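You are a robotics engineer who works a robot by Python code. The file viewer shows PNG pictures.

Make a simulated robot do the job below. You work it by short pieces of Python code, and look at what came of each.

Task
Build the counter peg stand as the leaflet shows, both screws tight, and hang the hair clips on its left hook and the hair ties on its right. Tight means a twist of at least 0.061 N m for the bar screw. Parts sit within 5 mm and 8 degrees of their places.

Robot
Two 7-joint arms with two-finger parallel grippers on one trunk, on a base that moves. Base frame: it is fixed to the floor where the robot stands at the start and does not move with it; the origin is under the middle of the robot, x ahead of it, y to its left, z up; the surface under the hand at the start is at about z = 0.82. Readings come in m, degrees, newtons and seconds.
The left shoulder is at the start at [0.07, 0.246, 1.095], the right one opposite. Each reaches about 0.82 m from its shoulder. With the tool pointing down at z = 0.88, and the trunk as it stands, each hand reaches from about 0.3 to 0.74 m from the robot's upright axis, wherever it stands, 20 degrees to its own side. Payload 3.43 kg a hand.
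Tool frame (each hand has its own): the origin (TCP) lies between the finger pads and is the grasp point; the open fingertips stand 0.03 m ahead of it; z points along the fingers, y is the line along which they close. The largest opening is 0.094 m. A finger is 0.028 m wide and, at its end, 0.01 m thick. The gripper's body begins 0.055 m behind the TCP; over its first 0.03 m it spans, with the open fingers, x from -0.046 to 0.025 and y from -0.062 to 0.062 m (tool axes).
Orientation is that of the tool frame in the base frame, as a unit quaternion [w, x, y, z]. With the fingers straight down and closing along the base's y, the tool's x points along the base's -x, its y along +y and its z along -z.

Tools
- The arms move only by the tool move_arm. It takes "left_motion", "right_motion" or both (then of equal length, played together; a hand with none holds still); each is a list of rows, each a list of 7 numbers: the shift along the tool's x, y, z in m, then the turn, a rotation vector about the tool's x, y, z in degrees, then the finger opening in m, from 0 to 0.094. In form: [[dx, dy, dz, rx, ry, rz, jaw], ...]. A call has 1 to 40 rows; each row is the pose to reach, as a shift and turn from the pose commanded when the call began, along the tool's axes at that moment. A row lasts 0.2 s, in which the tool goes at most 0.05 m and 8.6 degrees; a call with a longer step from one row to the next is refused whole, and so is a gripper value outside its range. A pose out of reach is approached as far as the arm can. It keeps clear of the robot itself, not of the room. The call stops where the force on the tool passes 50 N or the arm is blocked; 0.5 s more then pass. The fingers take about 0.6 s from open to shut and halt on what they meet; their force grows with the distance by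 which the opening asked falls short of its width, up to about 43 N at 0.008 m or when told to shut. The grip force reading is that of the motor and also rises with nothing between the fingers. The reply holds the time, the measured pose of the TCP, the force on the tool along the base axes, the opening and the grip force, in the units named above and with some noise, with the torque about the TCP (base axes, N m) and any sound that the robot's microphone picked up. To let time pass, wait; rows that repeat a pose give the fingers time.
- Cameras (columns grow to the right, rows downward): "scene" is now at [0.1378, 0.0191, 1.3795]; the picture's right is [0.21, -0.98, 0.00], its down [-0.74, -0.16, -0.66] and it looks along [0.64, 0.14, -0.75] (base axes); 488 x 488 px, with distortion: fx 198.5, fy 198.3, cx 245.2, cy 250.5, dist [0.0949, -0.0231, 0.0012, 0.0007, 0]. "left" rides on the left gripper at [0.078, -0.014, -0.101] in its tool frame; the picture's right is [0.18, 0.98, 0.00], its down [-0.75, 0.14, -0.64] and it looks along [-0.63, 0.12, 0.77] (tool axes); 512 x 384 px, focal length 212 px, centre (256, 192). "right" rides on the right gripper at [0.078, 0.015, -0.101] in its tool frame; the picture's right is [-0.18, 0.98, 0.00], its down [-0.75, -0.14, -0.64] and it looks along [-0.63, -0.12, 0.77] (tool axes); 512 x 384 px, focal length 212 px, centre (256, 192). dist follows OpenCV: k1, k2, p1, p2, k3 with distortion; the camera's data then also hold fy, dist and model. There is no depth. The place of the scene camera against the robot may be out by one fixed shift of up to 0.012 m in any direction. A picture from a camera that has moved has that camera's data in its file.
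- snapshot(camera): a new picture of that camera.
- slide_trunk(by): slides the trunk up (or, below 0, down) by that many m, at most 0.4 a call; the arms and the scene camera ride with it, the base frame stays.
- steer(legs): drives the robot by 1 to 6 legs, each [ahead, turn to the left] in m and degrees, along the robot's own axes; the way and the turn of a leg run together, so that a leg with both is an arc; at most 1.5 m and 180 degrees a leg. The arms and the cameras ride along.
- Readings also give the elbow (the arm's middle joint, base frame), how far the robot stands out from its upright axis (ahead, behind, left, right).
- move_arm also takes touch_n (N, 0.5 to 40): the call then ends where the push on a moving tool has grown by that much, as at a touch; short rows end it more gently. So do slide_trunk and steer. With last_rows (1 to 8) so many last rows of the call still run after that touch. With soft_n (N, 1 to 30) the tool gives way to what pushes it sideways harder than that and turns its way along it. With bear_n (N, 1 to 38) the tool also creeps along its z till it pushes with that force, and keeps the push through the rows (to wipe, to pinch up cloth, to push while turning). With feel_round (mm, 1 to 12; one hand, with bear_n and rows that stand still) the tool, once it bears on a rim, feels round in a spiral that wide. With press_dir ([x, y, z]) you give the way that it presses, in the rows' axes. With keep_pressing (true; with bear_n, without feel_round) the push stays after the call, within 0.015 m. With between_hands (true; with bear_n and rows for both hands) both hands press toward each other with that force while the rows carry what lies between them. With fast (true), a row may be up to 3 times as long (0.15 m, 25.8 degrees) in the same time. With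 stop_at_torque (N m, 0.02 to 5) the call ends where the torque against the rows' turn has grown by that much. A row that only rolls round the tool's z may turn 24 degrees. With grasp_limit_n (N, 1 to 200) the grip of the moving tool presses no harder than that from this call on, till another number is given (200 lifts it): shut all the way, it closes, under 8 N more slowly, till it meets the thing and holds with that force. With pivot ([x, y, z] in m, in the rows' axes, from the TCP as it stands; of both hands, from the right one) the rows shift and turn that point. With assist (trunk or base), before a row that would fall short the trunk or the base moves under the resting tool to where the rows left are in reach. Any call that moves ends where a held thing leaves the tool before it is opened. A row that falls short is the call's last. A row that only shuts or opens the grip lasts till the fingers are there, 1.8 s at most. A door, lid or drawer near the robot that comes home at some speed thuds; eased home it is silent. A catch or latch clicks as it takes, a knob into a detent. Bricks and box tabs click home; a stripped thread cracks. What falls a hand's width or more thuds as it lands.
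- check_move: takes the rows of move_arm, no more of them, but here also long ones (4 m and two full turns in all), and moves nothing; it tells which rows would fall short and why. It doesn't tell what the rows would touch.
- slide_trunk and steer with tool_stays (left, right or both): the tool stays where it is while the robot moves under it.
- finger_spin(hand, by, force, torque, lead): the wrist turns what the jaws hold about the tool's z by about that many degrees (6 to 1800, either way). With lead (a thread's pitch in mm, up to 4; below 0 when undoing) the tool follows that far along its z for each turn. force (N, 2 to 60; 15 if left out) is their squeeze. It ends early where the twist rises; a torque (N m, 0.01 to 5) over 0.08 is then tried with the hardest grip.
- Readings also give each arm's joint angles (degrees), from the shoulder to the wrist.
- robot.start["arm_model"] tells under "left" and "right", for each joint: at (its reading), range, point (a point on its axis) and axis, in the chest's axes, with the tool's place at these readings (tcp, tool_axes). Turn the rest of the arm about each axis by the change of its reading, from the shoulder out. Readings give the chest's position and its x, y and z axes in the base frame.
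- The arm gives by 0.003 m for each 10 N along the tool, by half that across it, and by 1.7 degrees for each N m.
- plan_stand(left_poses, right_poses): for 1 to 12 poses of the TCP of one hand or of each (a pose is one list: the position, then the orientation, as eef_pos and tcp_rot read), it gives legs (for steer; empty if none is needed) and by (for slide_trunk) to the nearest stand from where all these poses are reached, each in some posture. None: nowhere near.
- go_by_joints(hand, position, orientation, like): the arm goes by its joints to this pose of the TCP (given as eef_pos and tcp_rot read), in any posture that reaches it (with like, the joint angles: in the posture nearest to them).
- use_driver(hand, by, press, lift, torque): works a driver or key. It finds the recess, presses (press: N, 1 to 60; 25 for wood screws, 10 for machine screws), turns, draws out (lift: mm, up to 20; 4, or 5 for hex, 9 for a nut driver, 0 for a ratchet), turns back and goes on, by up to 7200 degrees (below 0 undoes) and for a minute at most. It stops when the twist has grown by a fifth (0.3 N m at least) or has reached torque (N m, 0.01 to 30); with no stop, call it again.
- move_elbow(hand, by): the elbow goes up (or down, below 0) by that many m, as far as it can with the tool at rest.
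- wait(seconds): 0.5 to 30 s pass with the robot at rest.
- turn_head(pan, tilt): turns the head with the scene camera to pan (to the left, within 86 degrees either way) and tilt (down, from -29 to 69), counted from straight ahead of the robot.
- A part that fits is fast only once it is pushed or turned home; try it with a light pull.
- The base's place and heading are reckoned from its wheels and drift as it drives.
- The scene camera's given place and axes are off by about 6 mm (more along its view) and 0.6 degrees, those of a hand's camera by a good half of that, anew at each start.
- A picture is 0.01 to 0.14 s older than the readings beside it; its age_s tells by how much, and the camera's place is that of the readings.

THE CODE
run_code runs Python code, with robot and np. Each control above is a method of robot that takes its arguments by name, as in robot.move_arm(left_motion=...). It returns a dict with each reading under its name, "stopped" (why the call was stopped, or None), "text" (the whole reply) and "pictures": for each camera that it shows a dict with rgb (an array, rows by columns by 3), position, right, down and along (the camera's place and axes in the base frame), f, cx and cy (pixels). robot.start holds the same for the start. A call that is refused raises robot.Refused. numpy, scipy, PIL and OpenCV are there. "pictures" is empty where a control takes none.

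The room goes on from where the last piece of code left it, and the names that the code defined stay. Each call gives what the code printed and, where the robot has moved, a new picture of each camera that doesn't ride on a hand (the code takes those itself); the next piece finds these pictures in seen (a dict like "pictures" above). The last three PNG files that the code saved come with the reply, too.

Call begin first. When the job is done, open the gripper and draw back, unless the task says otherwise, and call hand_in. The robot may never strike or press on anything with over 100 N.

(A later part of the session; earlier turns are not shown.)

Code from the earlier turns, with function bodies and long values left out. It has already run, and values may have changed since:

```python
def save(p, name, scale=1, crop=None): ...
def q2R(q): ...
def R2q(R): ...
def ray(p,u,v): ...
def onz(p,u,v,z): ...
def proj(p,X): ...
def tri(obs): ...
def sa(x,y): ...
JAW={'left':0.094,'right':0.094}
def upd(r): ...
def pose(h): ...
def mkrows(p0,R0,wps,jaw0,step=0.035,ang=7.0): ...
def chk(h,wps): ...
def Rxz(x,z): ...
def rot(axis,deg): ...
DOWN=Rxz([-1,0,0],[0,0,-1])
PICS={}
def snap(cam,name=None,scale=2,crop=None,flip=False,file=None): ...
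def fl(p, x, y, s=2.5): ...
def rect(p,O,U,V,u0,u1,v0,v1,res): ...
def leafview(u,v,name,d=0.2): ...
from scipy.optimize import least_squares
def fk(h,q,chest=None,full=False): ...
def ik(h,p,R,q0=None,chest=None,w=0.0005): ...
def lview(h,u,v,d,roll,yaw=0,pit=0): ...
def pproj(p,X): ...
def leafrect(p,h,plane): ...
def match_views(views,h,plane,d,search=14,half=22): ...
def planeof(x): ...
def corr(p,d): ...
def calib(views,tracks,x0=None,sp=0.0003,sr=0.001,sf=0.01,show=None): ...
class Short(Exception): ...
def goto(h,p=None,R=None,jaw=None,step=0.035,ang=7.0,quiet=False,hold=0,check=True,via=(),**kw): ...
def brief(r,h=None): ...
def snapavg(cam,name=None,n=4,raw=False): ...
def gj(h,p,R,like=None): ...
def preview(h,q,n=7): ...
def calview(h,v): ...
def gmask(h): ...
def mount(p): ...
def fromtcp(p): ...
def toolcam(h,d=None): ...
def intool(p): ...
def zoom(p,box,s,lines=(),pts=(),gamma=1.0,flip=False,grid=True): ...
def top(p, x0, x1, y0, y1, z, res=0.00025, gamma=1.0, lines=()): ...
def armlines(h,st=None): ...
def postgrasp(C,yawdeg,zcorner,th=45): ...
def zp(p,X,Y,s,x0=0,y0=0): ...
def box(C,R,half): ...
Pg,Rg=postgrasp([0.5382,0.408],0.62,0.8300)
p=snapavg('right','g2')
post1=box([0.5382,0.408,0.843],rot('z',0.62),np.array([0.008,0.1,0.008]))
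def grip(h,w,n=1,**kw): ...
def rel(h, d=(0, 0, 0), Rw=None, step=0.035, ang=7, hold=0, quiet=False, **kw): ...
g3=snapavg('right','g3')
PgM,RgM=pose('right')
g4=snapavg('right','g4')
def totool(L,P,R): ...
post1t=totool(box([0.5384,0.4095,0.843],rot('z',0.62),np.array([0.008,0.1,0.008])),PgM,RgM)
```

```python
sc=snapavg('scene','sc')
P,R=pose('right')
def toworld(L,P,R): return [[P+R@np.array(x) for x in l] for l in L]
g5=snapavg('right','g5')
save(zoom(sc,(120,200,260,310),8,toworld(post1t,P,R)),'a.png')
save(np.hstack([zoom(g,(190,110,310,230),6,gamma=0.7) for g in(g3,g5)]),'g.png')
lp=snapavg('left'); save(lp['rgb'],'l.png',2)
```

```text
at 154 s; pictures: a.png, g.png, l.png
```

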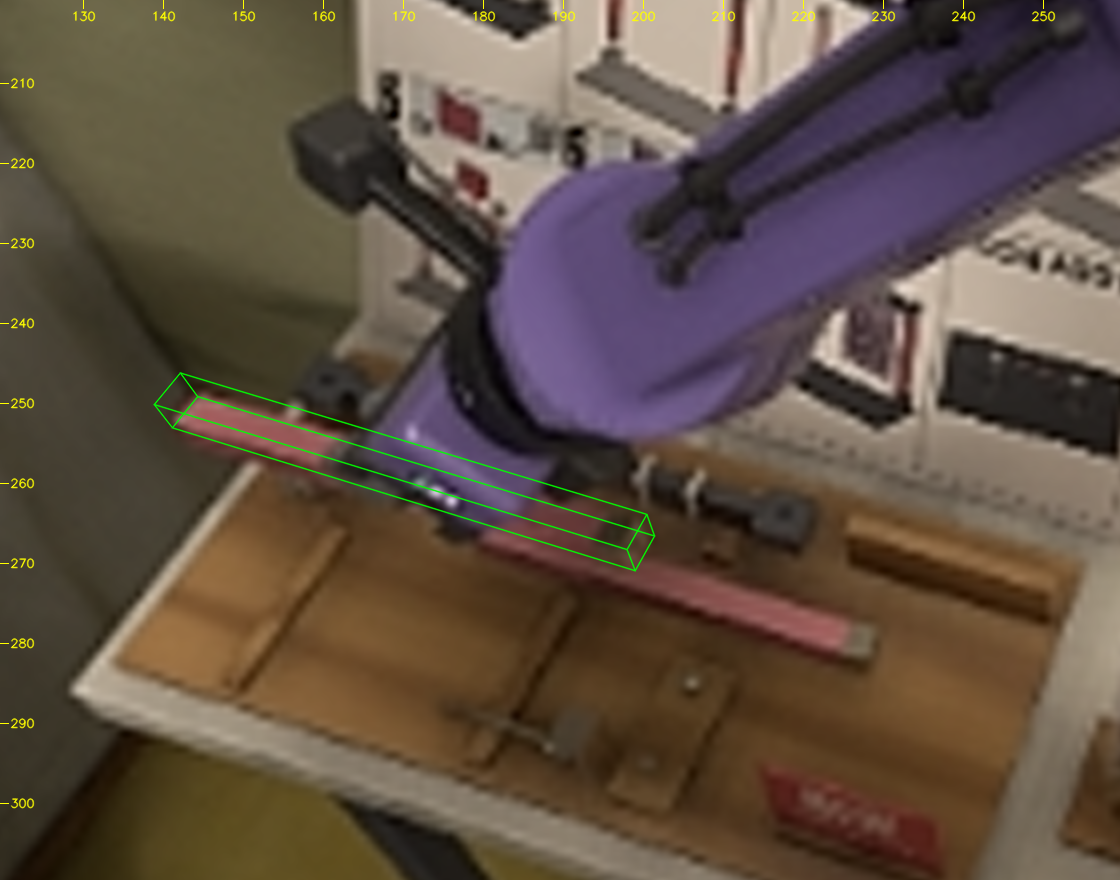

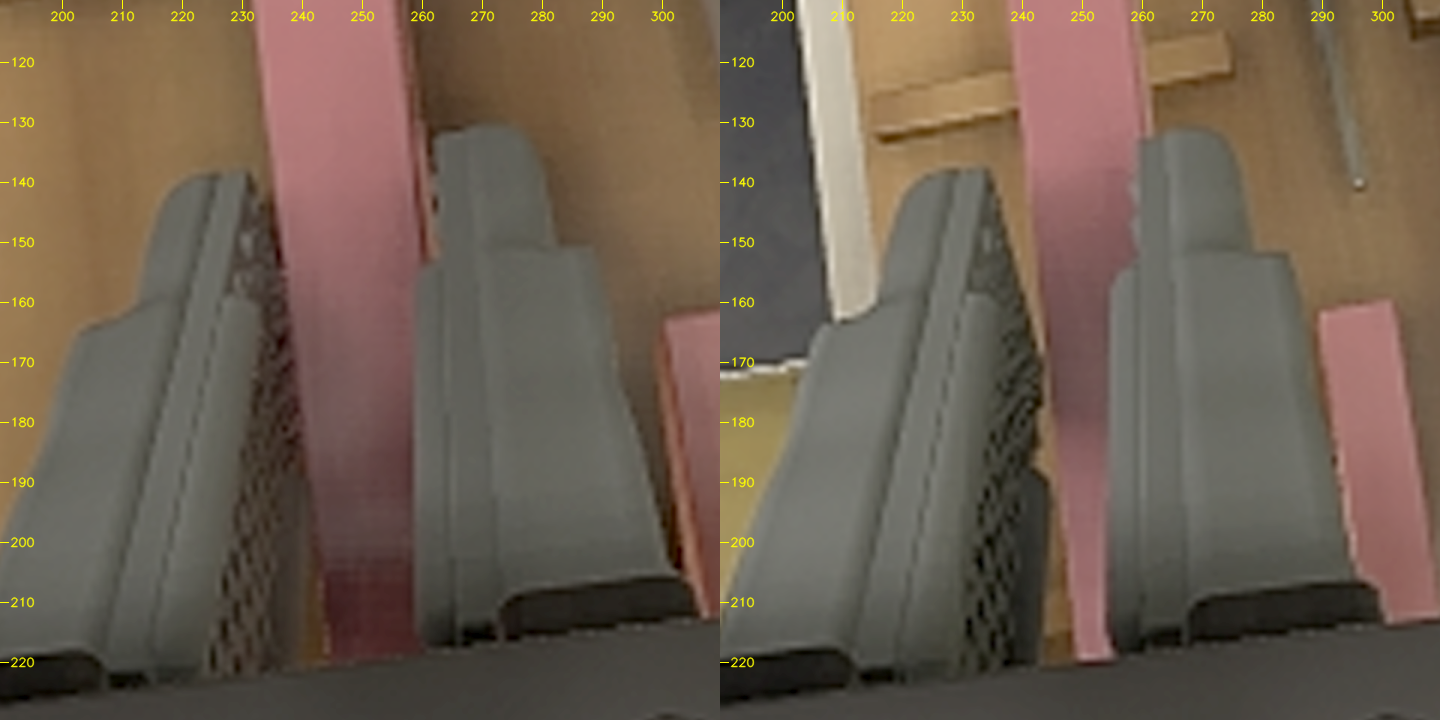

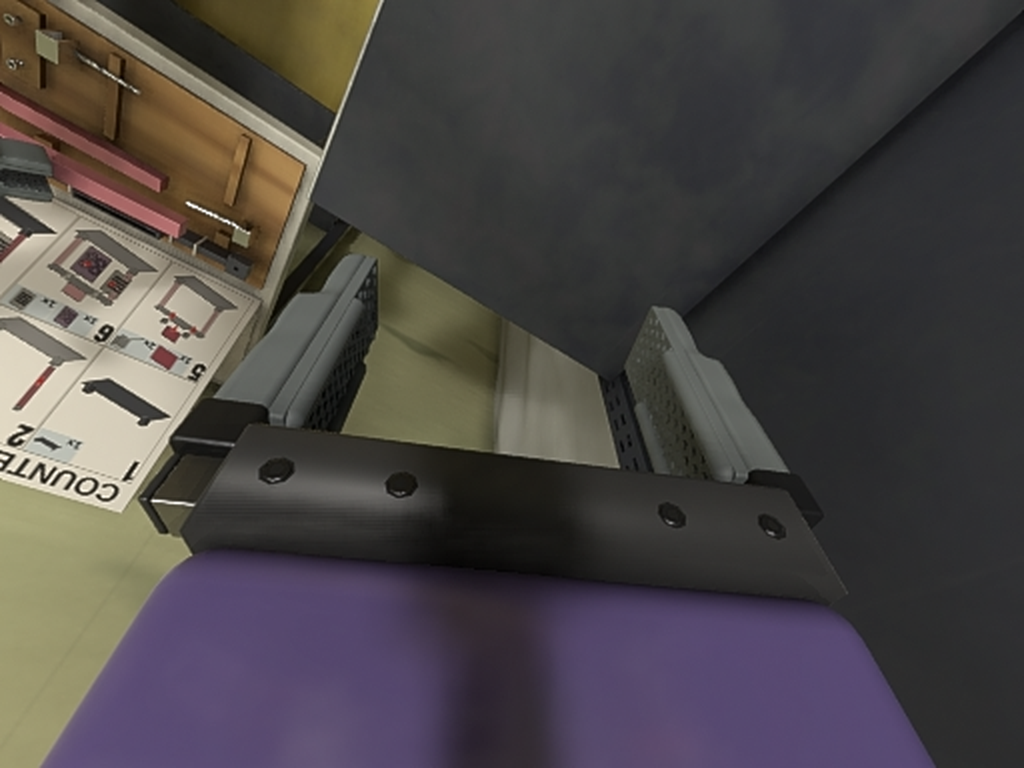

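```python
q=intool(g5)
o,d1=ray(q,231.3,50.3); o,d2=ray(q,249.8,46.5)
# end edge is along tool y and 16 mm long
t=0.016/abs(d2[1]/d2[2]-d1[1]/d1[2]); a=o+d1/d1[2]*t; b=o+d2/d2[2]*t; print(a,b, P+R@((a+b)/2))
print('was',P+R@((np.array(post1t[1][2])+np.array(post1t[1][3]))/2))
print(tri([(g5,240.5,48.4),(lp,185/2,218/2)]))
save(zoom(lp,(0,40,130,140),9,toworld(post1t,P,R)),'l.png')
```

```text
[ 0.0539 -0.0079  0.1124] [0.0536 0.0081 0.1124] [0.5362 0.4855 0.9499]
was [0.5358 0.482  0.9811]
(array([0.5325, 0.4819, 0.9465]), [0.0059, 0.0059])
at 154 s; pictures: l.png
```

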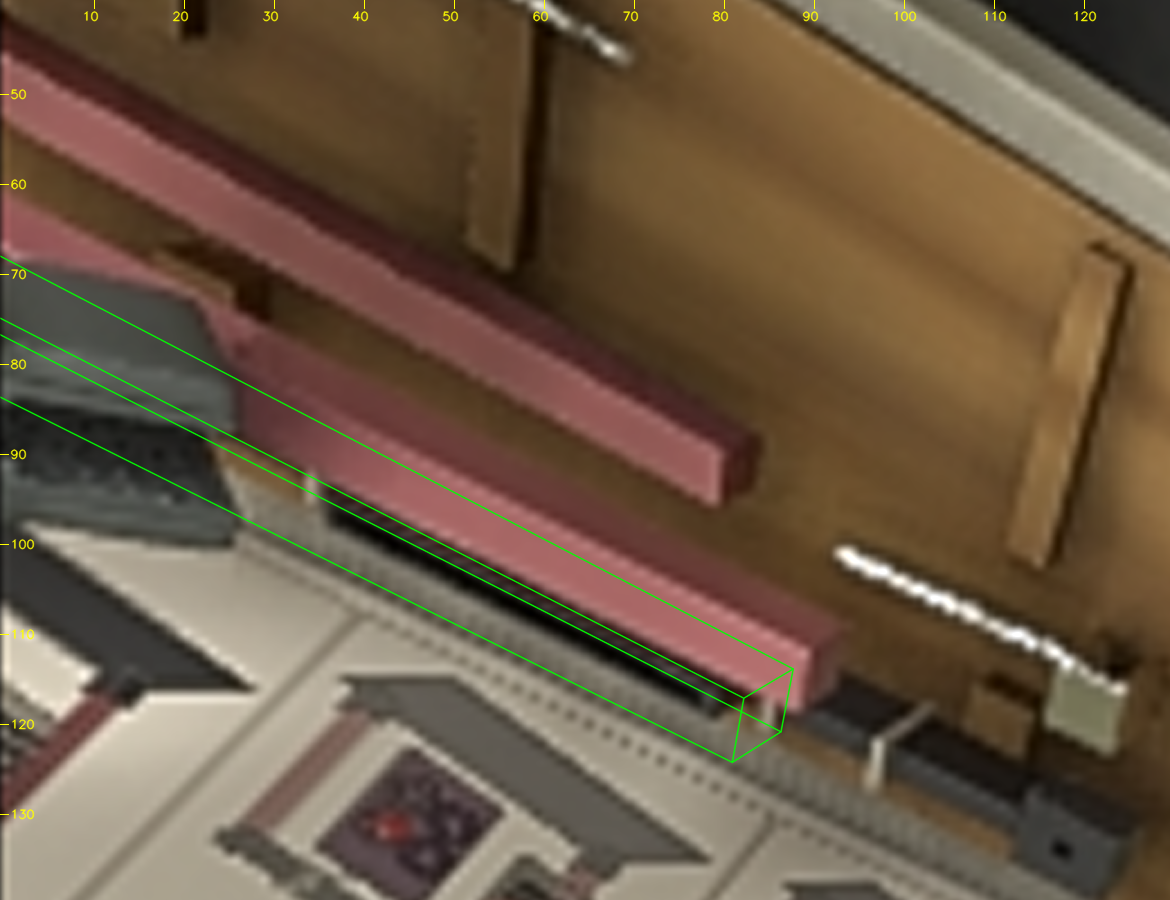

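```python
goto('right',[0.5384,0.392,0.915],Rg,step=0.012,quiet=True)
r=goto('right',[0.5384,0.392,0.868],Rg,step=0.005,touch_n=3)
g6=snapavg('right','g6'); lp=snapavg('left')
save(zoom(g6,(130,0,380,250),4,post1),'g.png')
save(zoom(lp,(0,0,200,140),6,post1),'l.png')
```

```text
right t 158.0 pos [0.5392 0.3915 0.8826] x [-0.001  0.704  0.71 ] z [-0.013  0.71  -0.704] F [0.1, -0.4, -1.6] M [-0.04, 0.0, 0.0] w 0.0149 g 41.8 J [102.1, -18.5, 36.9, 74.9, -8.8, 4.9, 137.3] elb [0.5416, 0.0201, 1.2511]
STOPPED: stopped in row 9 (right hand): the force on the tool changed by as much as was asked; the commanded pose now lies on the row's line, as far along as the tool got
   stopped in row 9 (right hand) : the force on the tool changed by as much as was asked; the commanded pose now lies on the row's line, as far along as the tool got
at 158 s; pictures: scene, g.png, l.png
```

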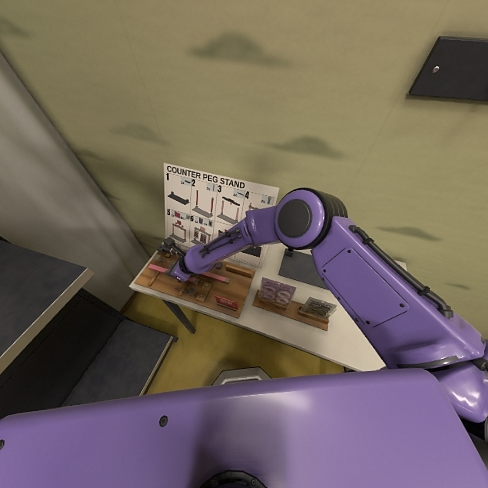

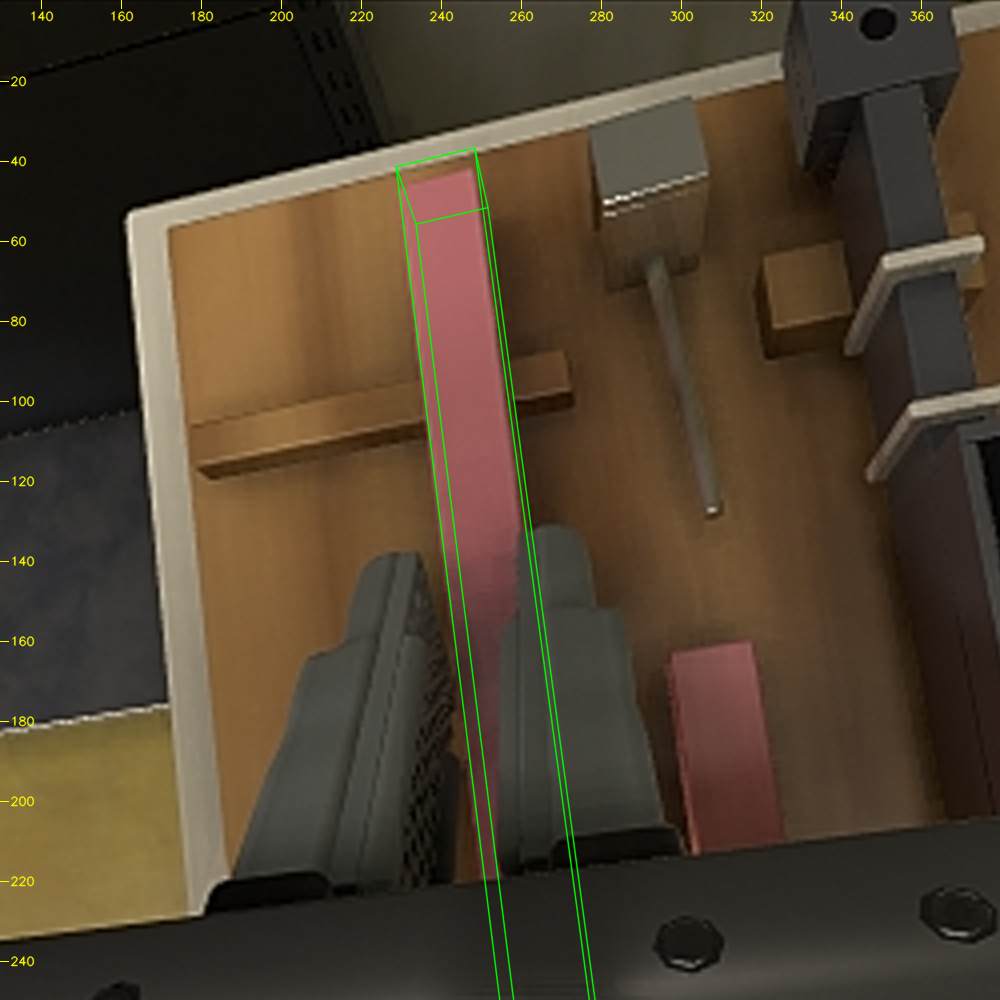

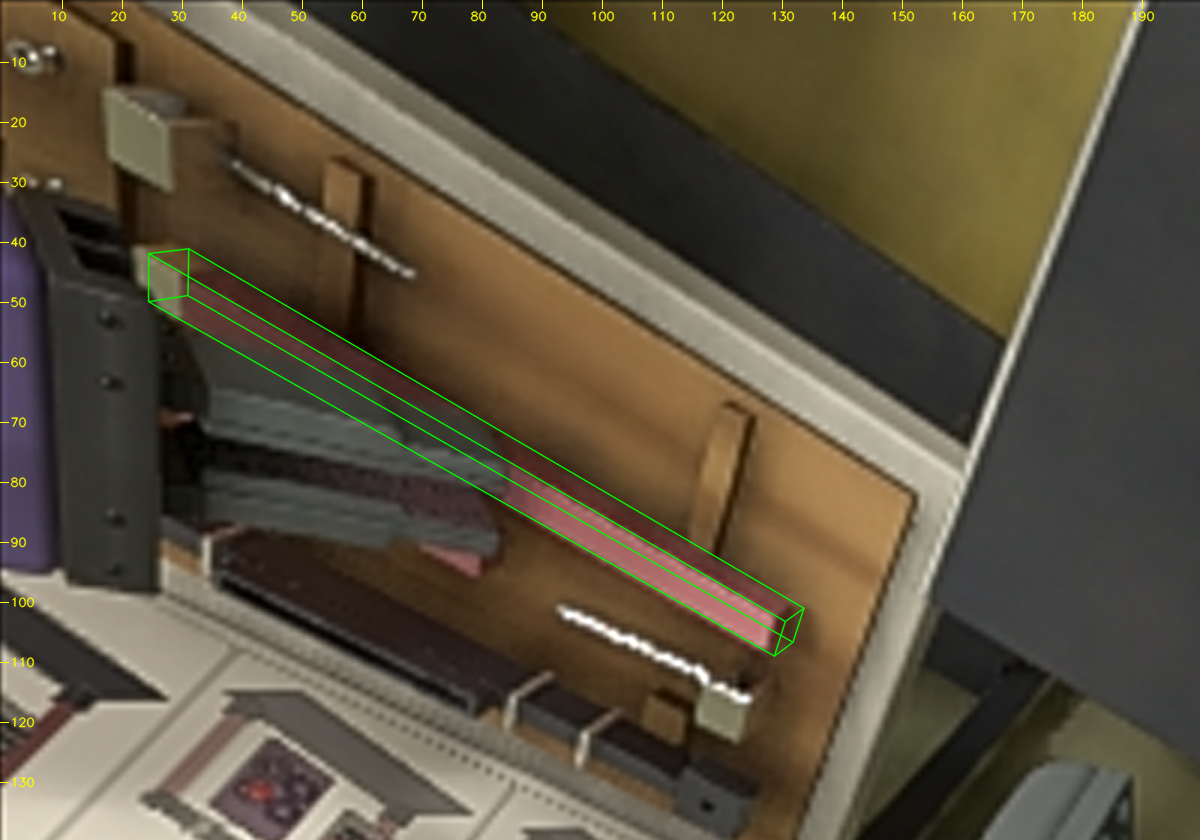

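```python
rel('right',[0,0,-0.003],step=0.003,touch_n=4,quiet=True)
grip('right',0.03,2)
g7=snapavg('right','g7'); lp=snapavg('left')
save(zoom(g7,(130,0,380,250),4,post1),'g.png')
save(zoom(lp,(0,0,200,140),6,post1),'l.png')
```

```text
right t 159.2 pos [0.5392 0.3917 0.8825] x [-0.002  0.704  0.71 ] z [-0.013  0.71  -0.704] F [-0.5, -0.3, 0.9] M [-0.02, -0.01, -0.04] w 0.0149 g 42.9 J [101.9, -18.5, 36.9, 74.7, -8.7, 4.9, 137.2] elb [0.5389, 0.0191, 1.2515]
STOPPED: stopped in row 2 (right hand): the force on the tool changed by as much as was asked; the commanded pose now lies on the row's line, as far along as the tool got
   stopped in row 2 (right hand) : the force on the tool changed by as much as was asked; the commanded pose now lies on the row's line, as far along as the tool got
right t 159.9 pos [0.5391 0.3919 0.8823] x [-0.002  0.704  0.71 ] z [-0.013  0.71  -0.704] F [0.4, 0.3, -0.3] M [-0.02, 0.0, 0.0] w 0.0299 g 0.0 J [101.9, -18.6, 36.9, 74.6, -8.7, 4.9, 137.2] elb [0.5389, 0.0191, 1.2515]
   left_mean force : [-0.23, -0.15, 0.19]
   right_mean force : [-0.03, -0.13, 0.14]
at 160 s; pictures: scene, g.png, l.png
```

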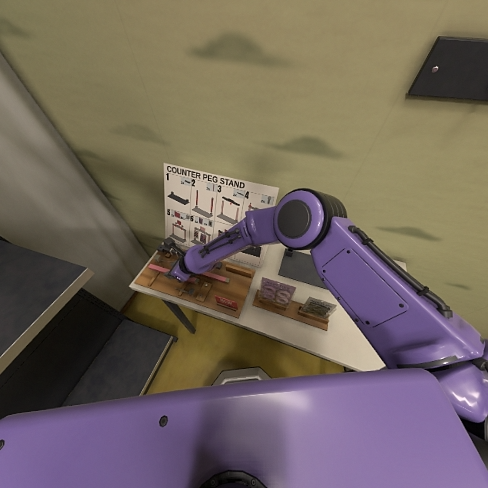

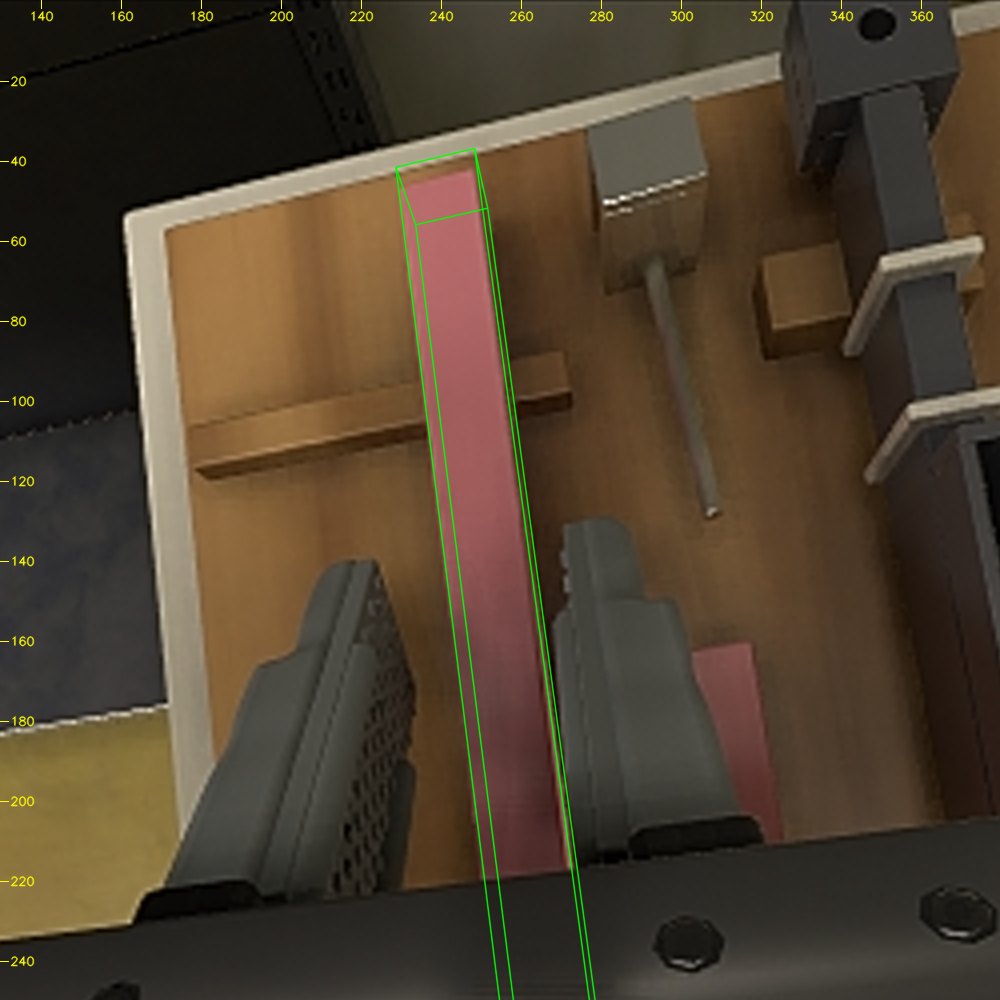

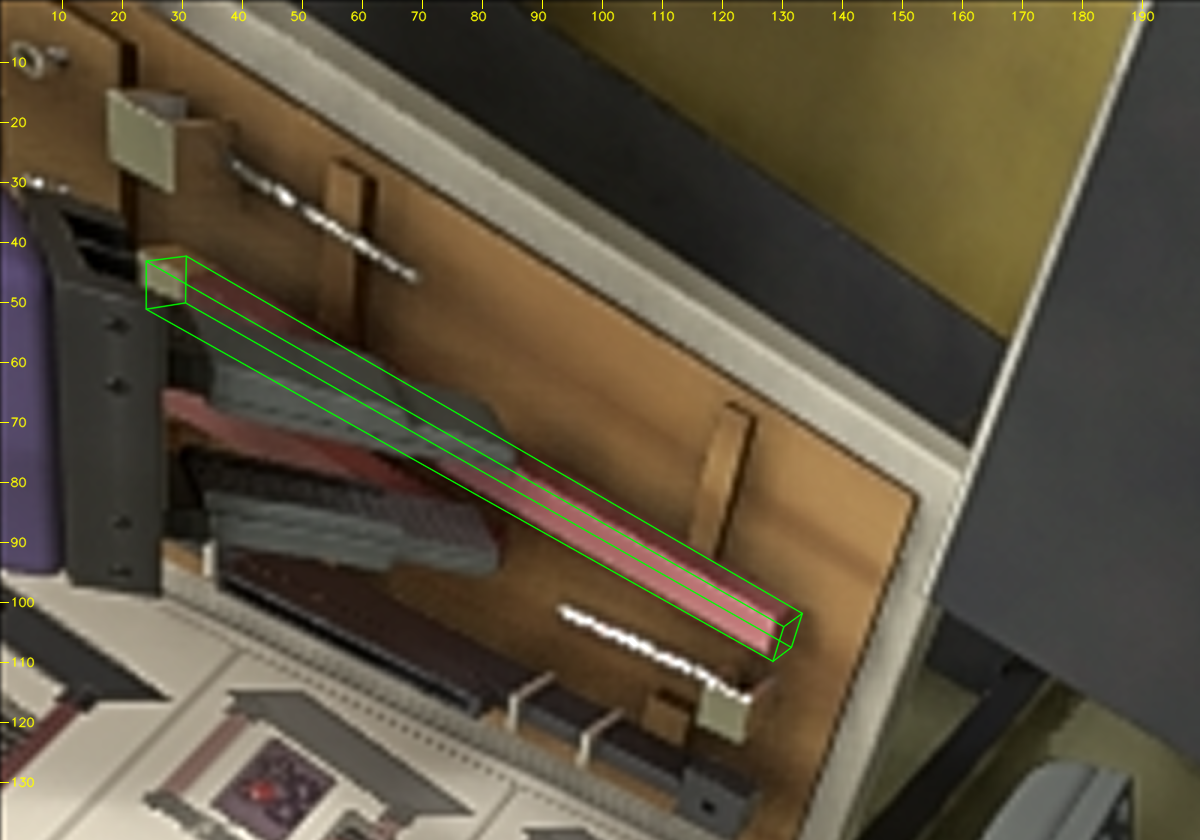

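```python
Pg,Rg=postgrasp([0.5378,0.405],0.62,0.8365); print(Pg)
goto('right',Pg,Rg,step=0.01,hold=1)
grip('right',0.0,2)
for i in range(2):
    r=upd(robot.wait(seconds=0.5)); print(r['right_width'],r['right_gripper_force'])
g3=snapavg('right','g3'); PgM,RgM=pose('right')
save(zoom(g3,(190,0,310,230),5),'g.png')
```

```text
[0.5379 0.3937 0.8676]
right t 161.0 pos [0.5388 0.3949 0.8688] x [-0.011  0.711  0.704] z [-0.011  0.704 -0.711] F [-0.7, -0.1, -0.3] M [-0.01, -0.01, 0.0] w 0.0299 g 0.0 J [99.7, -19.7, 35.8, 72.5, -8.7, 5.0, 136.5] elb [0.537, 0.0257, 1.2418]
right t 161.7 pos [0.539  0.395  0.8688] x [-0.011  0.711  0.704] z [-0.011  0.704 -0.711] F [0.1, -0.7, 1.3] M [0.01, -0.01, 0.07] w 0.0156 g 43.3 J [99.7, -19.7, 35.8, 72.5, -8.7, 5.0, 136.5] elb [0.537, 0.0257, 1.2418]
   left_mean force : [0.29, 0.01, -0.15]
   right_mean force : [0.01, -0.06, 0.47]
0.0155 42.9
0.0155 43.1
at 163 s; pictures: scene, g.png
```

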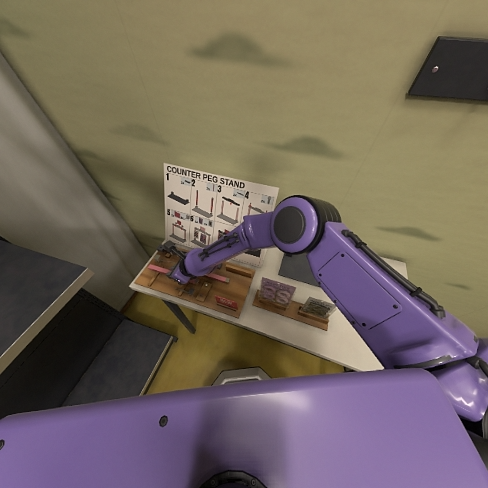

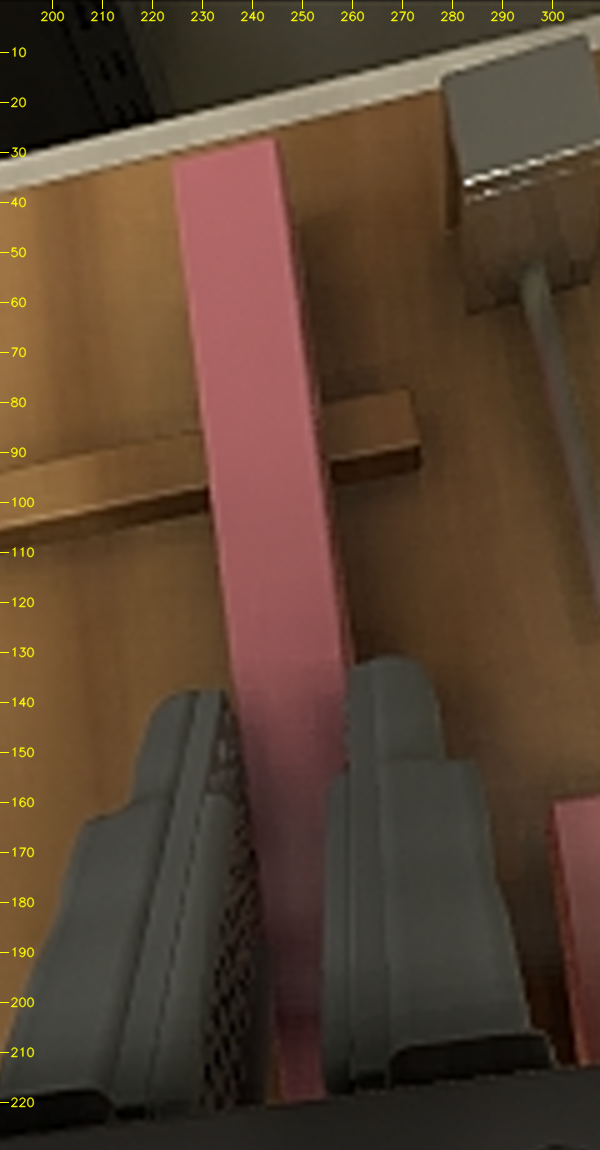

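```python
rel('right',[0,0,0.02],step=0.004,quiet=False)
g4=snapavg('right','g4')
post1t=totool(box([0.5388,0.405,0.843],rot('z',0.9),np.array([0.008,0.1,0.008])),PgM,RgM)
save(np.hstack([zoom(intool(g),(190,0,310,230),4,post1t) for g in(g3,g4)]),'g.png')
```

```text
right t 164.5 pos [0.5373 0.3937 0.8866] x [-0.01   0.71   0.705] z [-0.012  0.704 -0.71 ] F [0.3, -0.4, -1.6] M [-0.03, 0.01, -0.02] w 0.0155 g 43.1 J [103.6, -19.5, 36.5, 75.2, -7.0, 4.6, 137.1] elb [0.537, 0.0212, 1.2598]
at 165 s; pictures: scene, g.png
```

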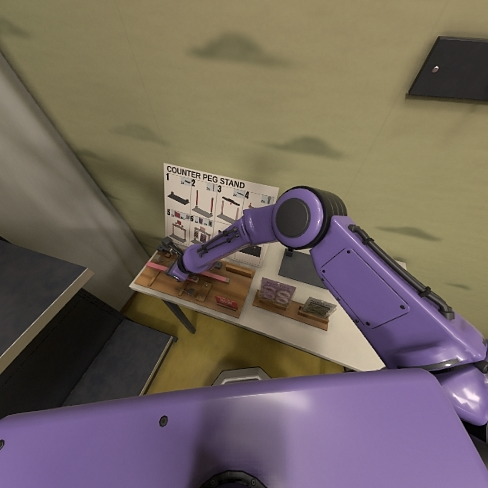

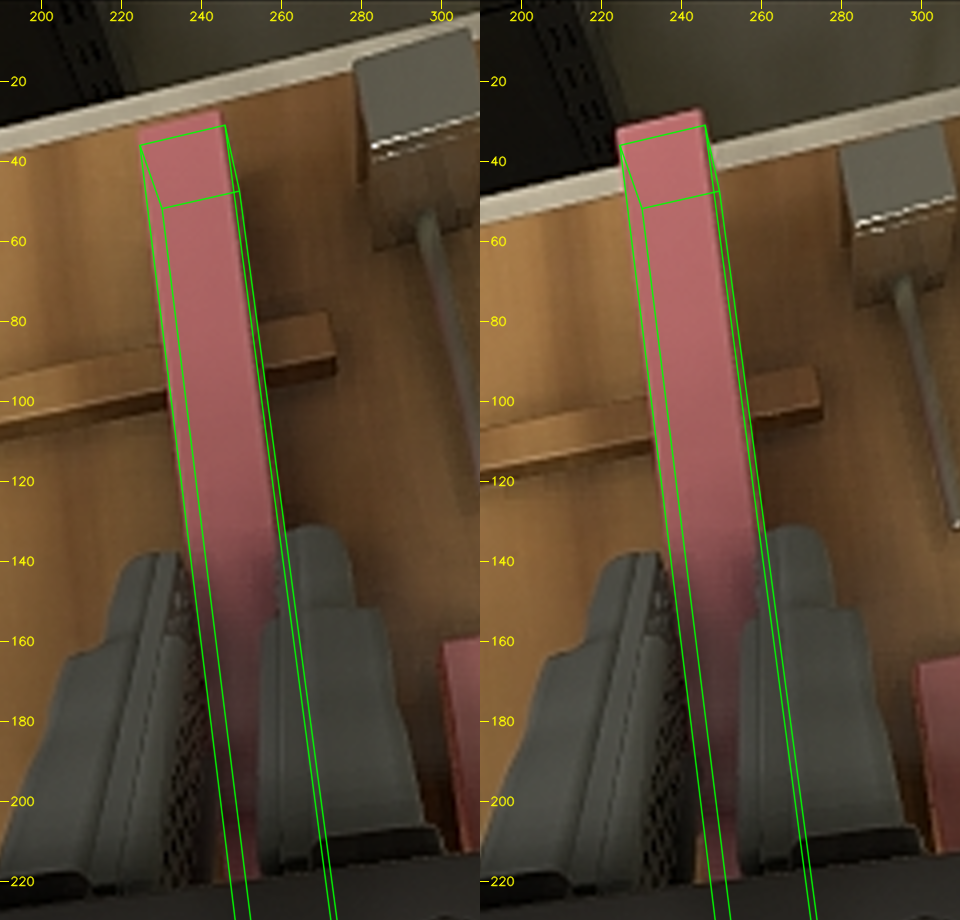

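```python
def postframe(PgM,RgM,endy,zaxis):
    # post bottom end and axes in the tool frame; columns: camera-side normal (negated), tool y, up
    b=RgM.T@np.array([0,1.,0]); up_w=RgM.T@np.array([0,0,1.])
    n=np.array([up_w[0],0,up_w[2]]); n/=np.linalg.norm(n); bt=np.array([-n[2],0,n[0]]); bt*=np.sign(bt@b)
    O=bt*(endy-PgM[1])+n*(zaxis-PgM[2])
    return O,np.stack([-n,np.cross(-bt,-n),-bt],1)
PO,PR=postframe(PgM,RgM,0.509,0.843); print(PO,PR)
def toolfor(O,Rt,Pw,Rw):
    R=Rw@Rt.T; return np.array(Pw)-R@O,R
SOCKL=np.array([0.781,0.0232,0.860]); SOCKR=np.array([0.7825,-0.2160,0.860]); RB=rot('z',0.4)
Pi,Ri=toolfor(PO,PR,SOCKL+[0,0,0.02],RB); print(Pi,Ri)
rel('right',[0,-0.04,0.16],step=0.02,quiet=True)
chk('right',[([0.58,0.22,1.13],rot('z',-60)@DOWN),([0.70,0.02,1.14],Ri),(Pi+[0,0,0.12],Ri),(Pi,Ri),(Pi-[0,0,0.055],Ri)]);
```

```text
[0.0627 0.     0.0986] [[-0.7045 -0.     -0.7097]
 [-0.      1.     -0.    ]
 [ 0.7097  0.     -0.7045]]
[0.7552 0.023  0.9939] [[-0.7045 -0.007   0.7097]
 [-0.0049  1.      0.005 ]
 [-0.7097  0.     -0.7045]]
every row is in reach
at 167 s; pictures: scene
```

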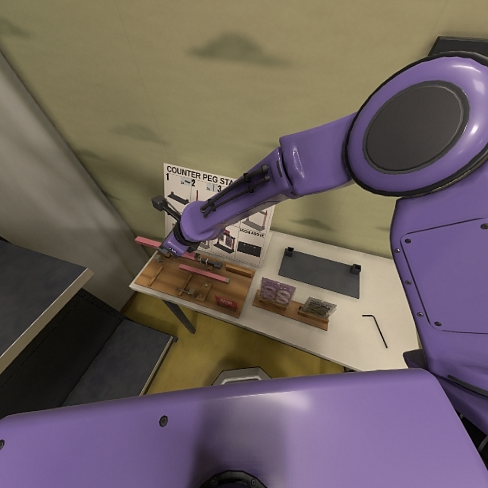

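```python
goto('right',[0.58,0.22,1.13],rot('z',-60)@DOWN,ang=5,step=0.025)
goto('right',[0.70,0.02,1.14],Ri,ang=5,step=0.025)
goto('right',Pi+[0,0,0.01],Ri,via=[(Pi+[0,0,0.10],Ri)],step=0.02,hold=2)
g=snapavg('right','i1'); P,R=pose('right')
def postlines(P,R): return box(P+R@(PO+PR[:,2]*0.1),R@PR,np.array([0.008,0.008,0.1]))
def socklines(S): return [(l,(255,255,0)) for l in box(S-[0,0,0.0175],RB,np.array([0.012,0.012,0.0175]))]
save(zoom(g,(170,0,310,140),7,postlines(P,R)+socklines(SOCKL),gamma=0.7),'g.png')
```

```text
right t 169.7 pos [0.5814 0.2204 1.1313] x [-0.498  0.867  0.002] z [ 0.002  0.003 -1.   ] F [-0.2, -0.4, -1.7] M [0.0, -0.01, -0.01] w 0.0155 g 43.1 J [149.3, -8.5, 39.2, 89.2, 5.6, -73.2, 150.6] elb [0.4673, -0.0697, 1.45]
right t 173.3 pos [0.7008 0.0204 1.1403] x [-0.704 -0.01  -0.711] z [ 0.711  0.006 -0.704] F [0.2, 0.9, -0.5] M [-0.03, 0.04, 0.01] w 0.0155 g 42.6 J [163.8, 20.7, 27.9, 131.6, -78.9, -60.3, 129.7] elb [0.4743, -0.2309, 1.4746]
right t 175.7 pos [0.7556 0.0214 1.0022] x [-0.704 -0.009 -0.711] z [ 0.711  0.004 -0.704] F [-0.2, -0.7, -2.7] M [0.02, 0.0, 0.01] w 0.0155 g 42.6 J [137.6, 16.1, 21.8, 121.3, -106.9, -57.0, 149.5] elb [0.5634, -0.1701, 1.4047]
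   left_mean force : [-0.5, -0.19, -0.56]
   right_mean force : [0.9, 0.01, -1.8]
at 176 s; pictures: scene, g.png
```

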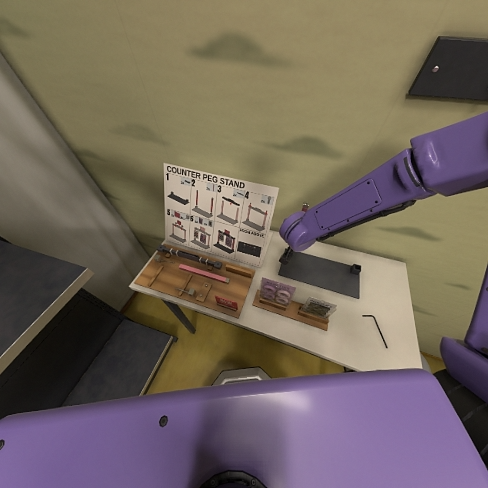

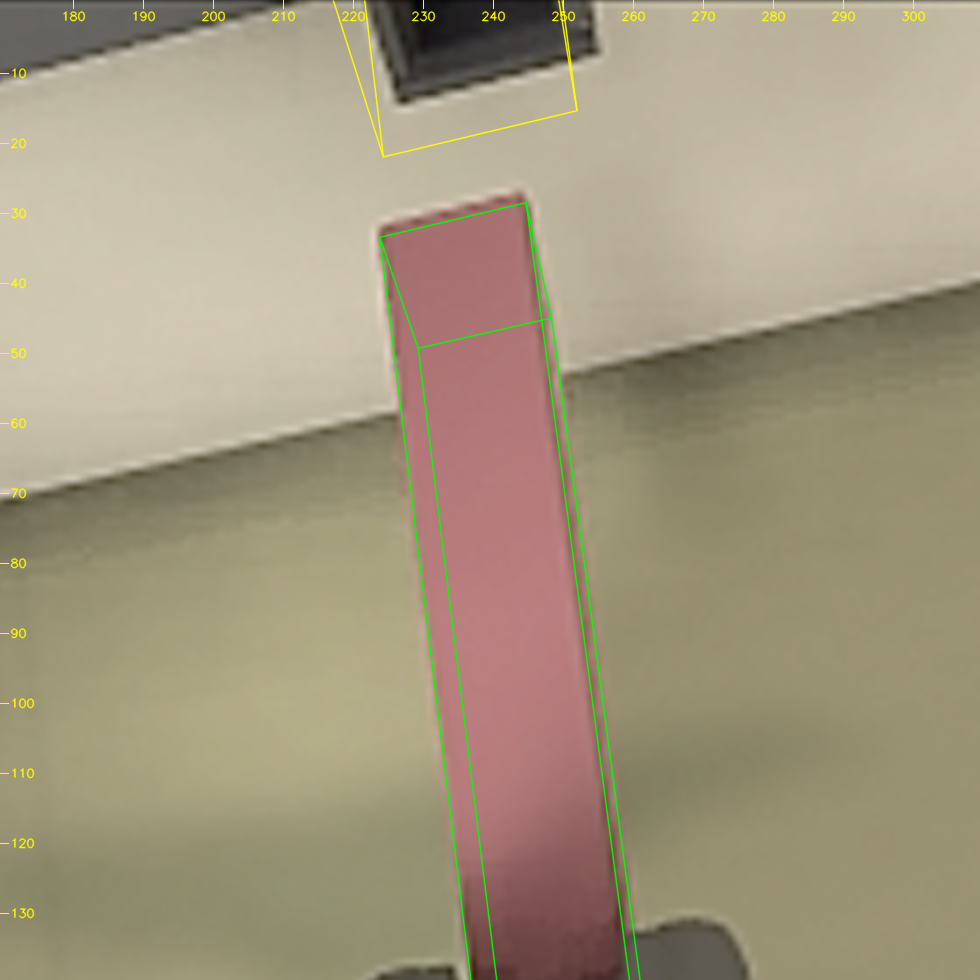

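```python
P0=Pi+[-0.045,0,0.0]
goto('right',P0+[0,0.035,0],Ri,hold=2,quiet=True); a=snapavg('right','i2')
goto('right',P0+[0,-0.06,0],Ri,hold=2,quiet=True); b=snapavg('right','i3')
def around(p,X,r):
    u,v=pproj(p,X)[0]; return (int(u-r),int(v-r),int(u-r)+2*r,int(v-r)+2*r)
BX={k:around(PICS[k],SOCKL-[0,0,0.012],35) for k in('i2','i3')}; print(BX)
save(np.hstack([zoom(PICS[k],BX[k],10,socklines(SOCKL),gamma=0.6) for k in BX]),'g.png')
```

```text
{'i2': (173, 16, 243, 86), 'i3': (268, -6, 338, 64)}
at 178 s; pictures: scene, g.png
```

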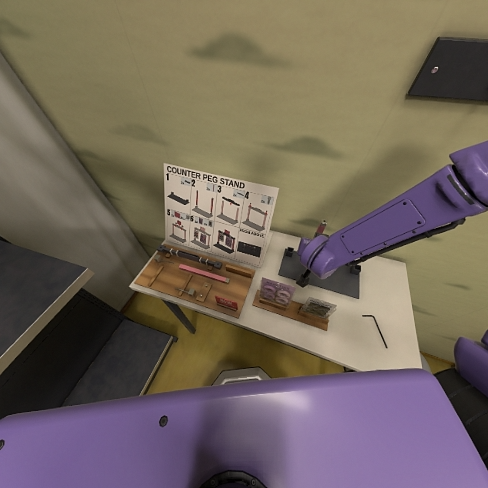

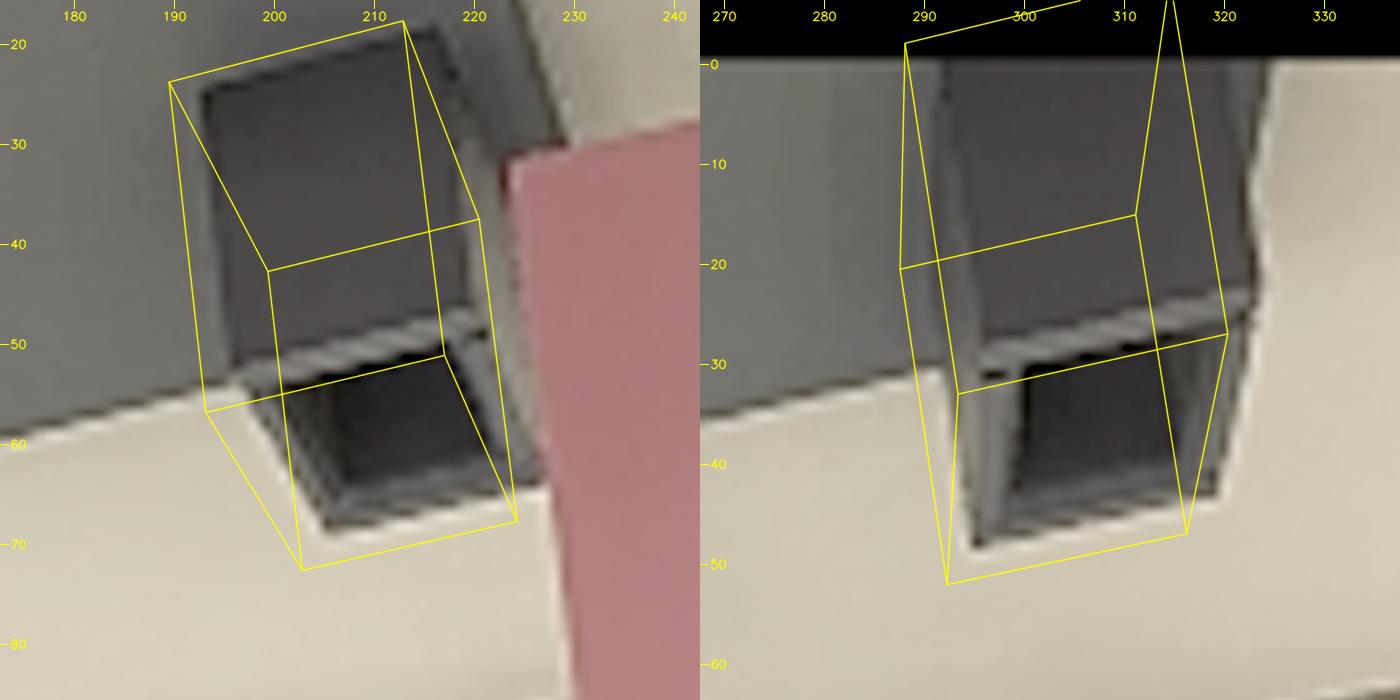

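```python
def fit(f,x0,obs,prior=None,verbose=True):
    # obs: (pic,u,v,key); f(x)-> dict key->point
    def res(x):
        M=f(x); e=np.concatenate([(proj(p,M[k]) if 'dist' in p else pproj(p,M[k]))[0]-[u,v] for p,u,v,k in obs])
        res.e=e
        return np.r_[e/0.3,(x-x0)/prior] if prior is not None else e/0.3
    x0=np.array(x0,float); s=least_squares(res,x0,x_scale=0.001,diff_step=None); res(s.x)
    if verbose: print('fit',s.x,'sd',np.sqrt(np.diag(np.linalg.inv(s.jac.T@s.jac))),'res',res.e.round(1))
    return s.x
def sockm(x):
    Rz=rot('z',x[5]); c=np.array([x[0],x[1],0])
    return {(a,b,k):c+Rz@np.array([a*x[4],b*x[4],0])+[0,0,x[2] if k else x[3]] for a in(-1,1) for b in(-1,1) for k in(0,1)}
A_=lambda X,Y:zp(PICS['i2'],X,Y,10,173,16); B_=lambda X,Y:zp(PICS['i3'],X-700,Y,10,268,-6)
obs=[(*A_(202,93),(-1,-1,0)),(*A_(437,29),(-1,1,0)),(*A_(232,368),(-1,-1,1)),(*A_(327,533),(1,-1,1)),(*B_(975,345),(-1,-1,1)),(*B_(1258,283),(-1,1,1)),(*B_(974,549),(1,-1,1)),(*B_(1217,495),(1,1,1)),
 (*zp(PICS['i1'],398,105,7,170,0),(1,-1,1)),(*zp(PICS['i1'],600,55,7,170,0),(1,1,1))]
xs=fit(sockm,[0.781,0.026,0.855,0.825,0.012,0.4],obs,np.array([.01,.01,.01,.003,.001,1]))
```

```text
fit [0.7797 0.0263 0.8566 0.828  0.0119 1.1732] sd [0.0004 0.0001 0.0003 0.0004 0.0001 0.3086] res [-0.5  0.1 -0.7  0.1 -0.5 -0.3 -0.3 -0.6  1.2 -0.2 -0.1 -0.4  0.2 -1.1 -0.1 -1.1  0.9  1.5 -0.4  1.6]
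at 178 s; pictures: none, as the robot has not moved
```

```python
def lookpose(h,cam,tgt,v=80,roll=0):
    tc=toolcam(h); o,dt=ray(tc,256,v)
    d=np.array(tgt,float)-cam; d/=np.linalg.norm(d)
    yw=np.cross([0,0,1.],d); yw/=np.linalg.norm(yw)      # to the left of the view
    yt=np.array([0,1.,0]); yt=yt-dt*(dt@yt); yt/=np.linalg.norm(yt)
    A=np.stack([dt,yt,np.cross(dt,yt)],1); B=np.stack([d,yw,np.cross(d,yw)],1)
    R=rot(d,roll)@B@A.T
    return np.array(cam)-R@tc['position'],R
SOCKL=np.array([0.7797,0.0263,0.8566]); RB=rot('z',0.6)
Pi,Ri=toolfor(PO,PR,SOCKL+[0,0,0.007],RB)
goto('right',Pi+[0,0,0.012],Ri,quiet=True); goto('right',Pi,Ri,hold=2)
Pl,Rl_=lookpose('left',np.array([0.55,0.28,1.03]),SOCKL+[0,0,0.02],v=75); print(Pl,Rl_)
goto('left',Pl,Rl_,jaw=0.0,via=[(np.array([0.52,0.45,1.15]),DOWN)],hold=2)
def both(S,name='g.png'):
    g=snapavg('right','ir'); l=snapavg('left','il'); P,R=pose('right'); L=postlines(P,R)+socklines(S)
    save(np.hstack([zoom(g,(200,0,280,80),10,L,gamma=0.6),zoom(l,around(l,S+[0,0,0.02],40),10,L,gamma=0.6)]),name)
def socklines(S): return [(l,(255,255,0)) for l in box(S-[0,0,0.015],RB,np.array([0.012,0.012,0.015]))]
both(SOCKL)
```

```text
right t 180.0 pos [0.7532 0.0263 0.9768] x [-0.704 -0.004 -0.711] z [ 0.711  0.01  -0.704] F [-1.4, 0.0, -2.0] M [-0.04, -0.01, -0.03] w 0.0155 g 43.0 J [133.0, 14.4, 21.6, 119.7, -110.6, -57.9, 154.5] elb [0.5745, -0.154, 1.3907]
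   left_mean force : [-0.63, -0.01, -0.05]
   right_mean force : [0.43, -0.13, -1.95]
[0.645  0.1908 1.0354] [[-0.3815  0.7644  0.5198]
 [ 0.4324  0.6446 -0.6305]
 [-0.817  -0.0158 -0.5764]]
left t 184.8 pos [0.6455 0.1905 1.0343] x [-0.38   0.432 -0.818] z [ 0.521 -0.631 -0.575] F [0.4, -0.3, -0.6] M [-0.04, -0.01, -0.01] w 0.0002 g 32.8 J [120.4, 26.0, 42.4, 106.9, 28.8, -12.6, -97.9] elb [0.3101, 0.455, 1.3373]
   left_mean force : [0.57, -0.91, 0.22]
   right_mean force : [0.07, 0.02, -1.35]
at 185 s; pictures: scene, g.png
```

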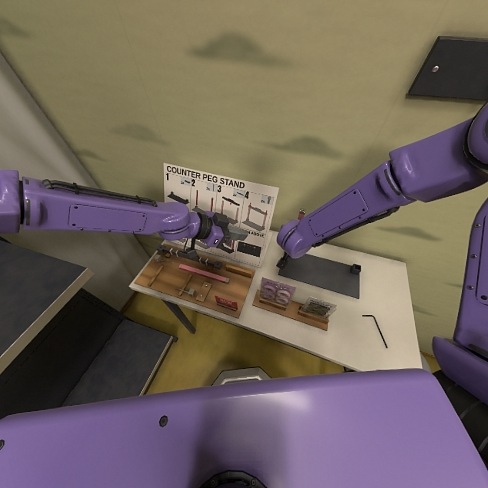

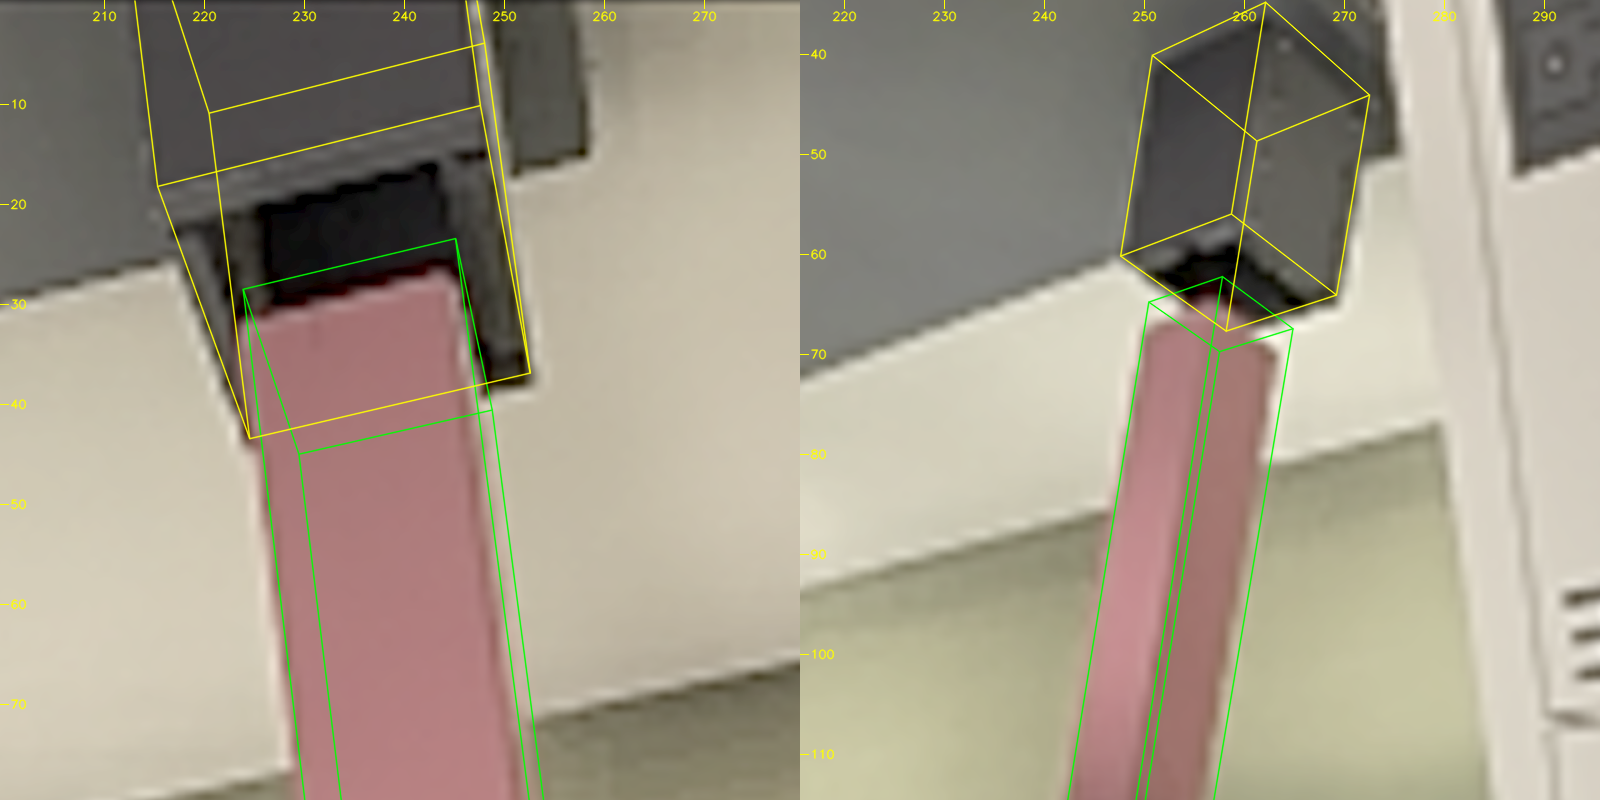

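```python
def tpose(p):
    tc=toolcam(p['cam']); Ct=np.stack([tc['right'],tc['down'],tc['along']],1); Cw=np.stack([p['right'],p['down'],p['along']],1)
    R=Cw@Ct.T; return p['position']-R@tc['position'],R
print(tpose(PICS['ir'])[0]-pose('right')[0])
def both(S,name='g.png'):
    g=snapavg('right','ir'); l=snapavg('left','il'); P,R=tpose(g); L=postlines(P,R)+socklines(S)
    save(np.hstack([zoom(g,(200,0,280,80),10,L,gamma=0.6),zoom(l,around(l,S+[0,0,0.02],40),10,L,gamma=0.6)]),name)
rel('right',[0.0005,0.001,0],quiet=True)
r=rel('right',[0,0,-0.012],step=0.002,touch_n=4,hold=2)
both(SOCKL)
```

```text
[ 0.0004 -0.0002  0.0016]
right t 187.6 pos [0.7543 0.0274 0.9671] x [-0.7   -0.007 -0.714] z [ 0.714  0.009 -0.7  ] F [2.5, -0.1, -0.2] M [0.04, -0.19, 0.0] w 0.0155 g 42.9 J [131.0, 13.8, 21.5, 118.8, -111.9, -58.4, 156.2] elb [0.581, -0.1493, 1.3834]
   left_mean force : [0.28, -0.39, -0.01]
   right_mean force : [1.42, 0.26, 0.12]
at 188 s; pictures: scene, g.png
```

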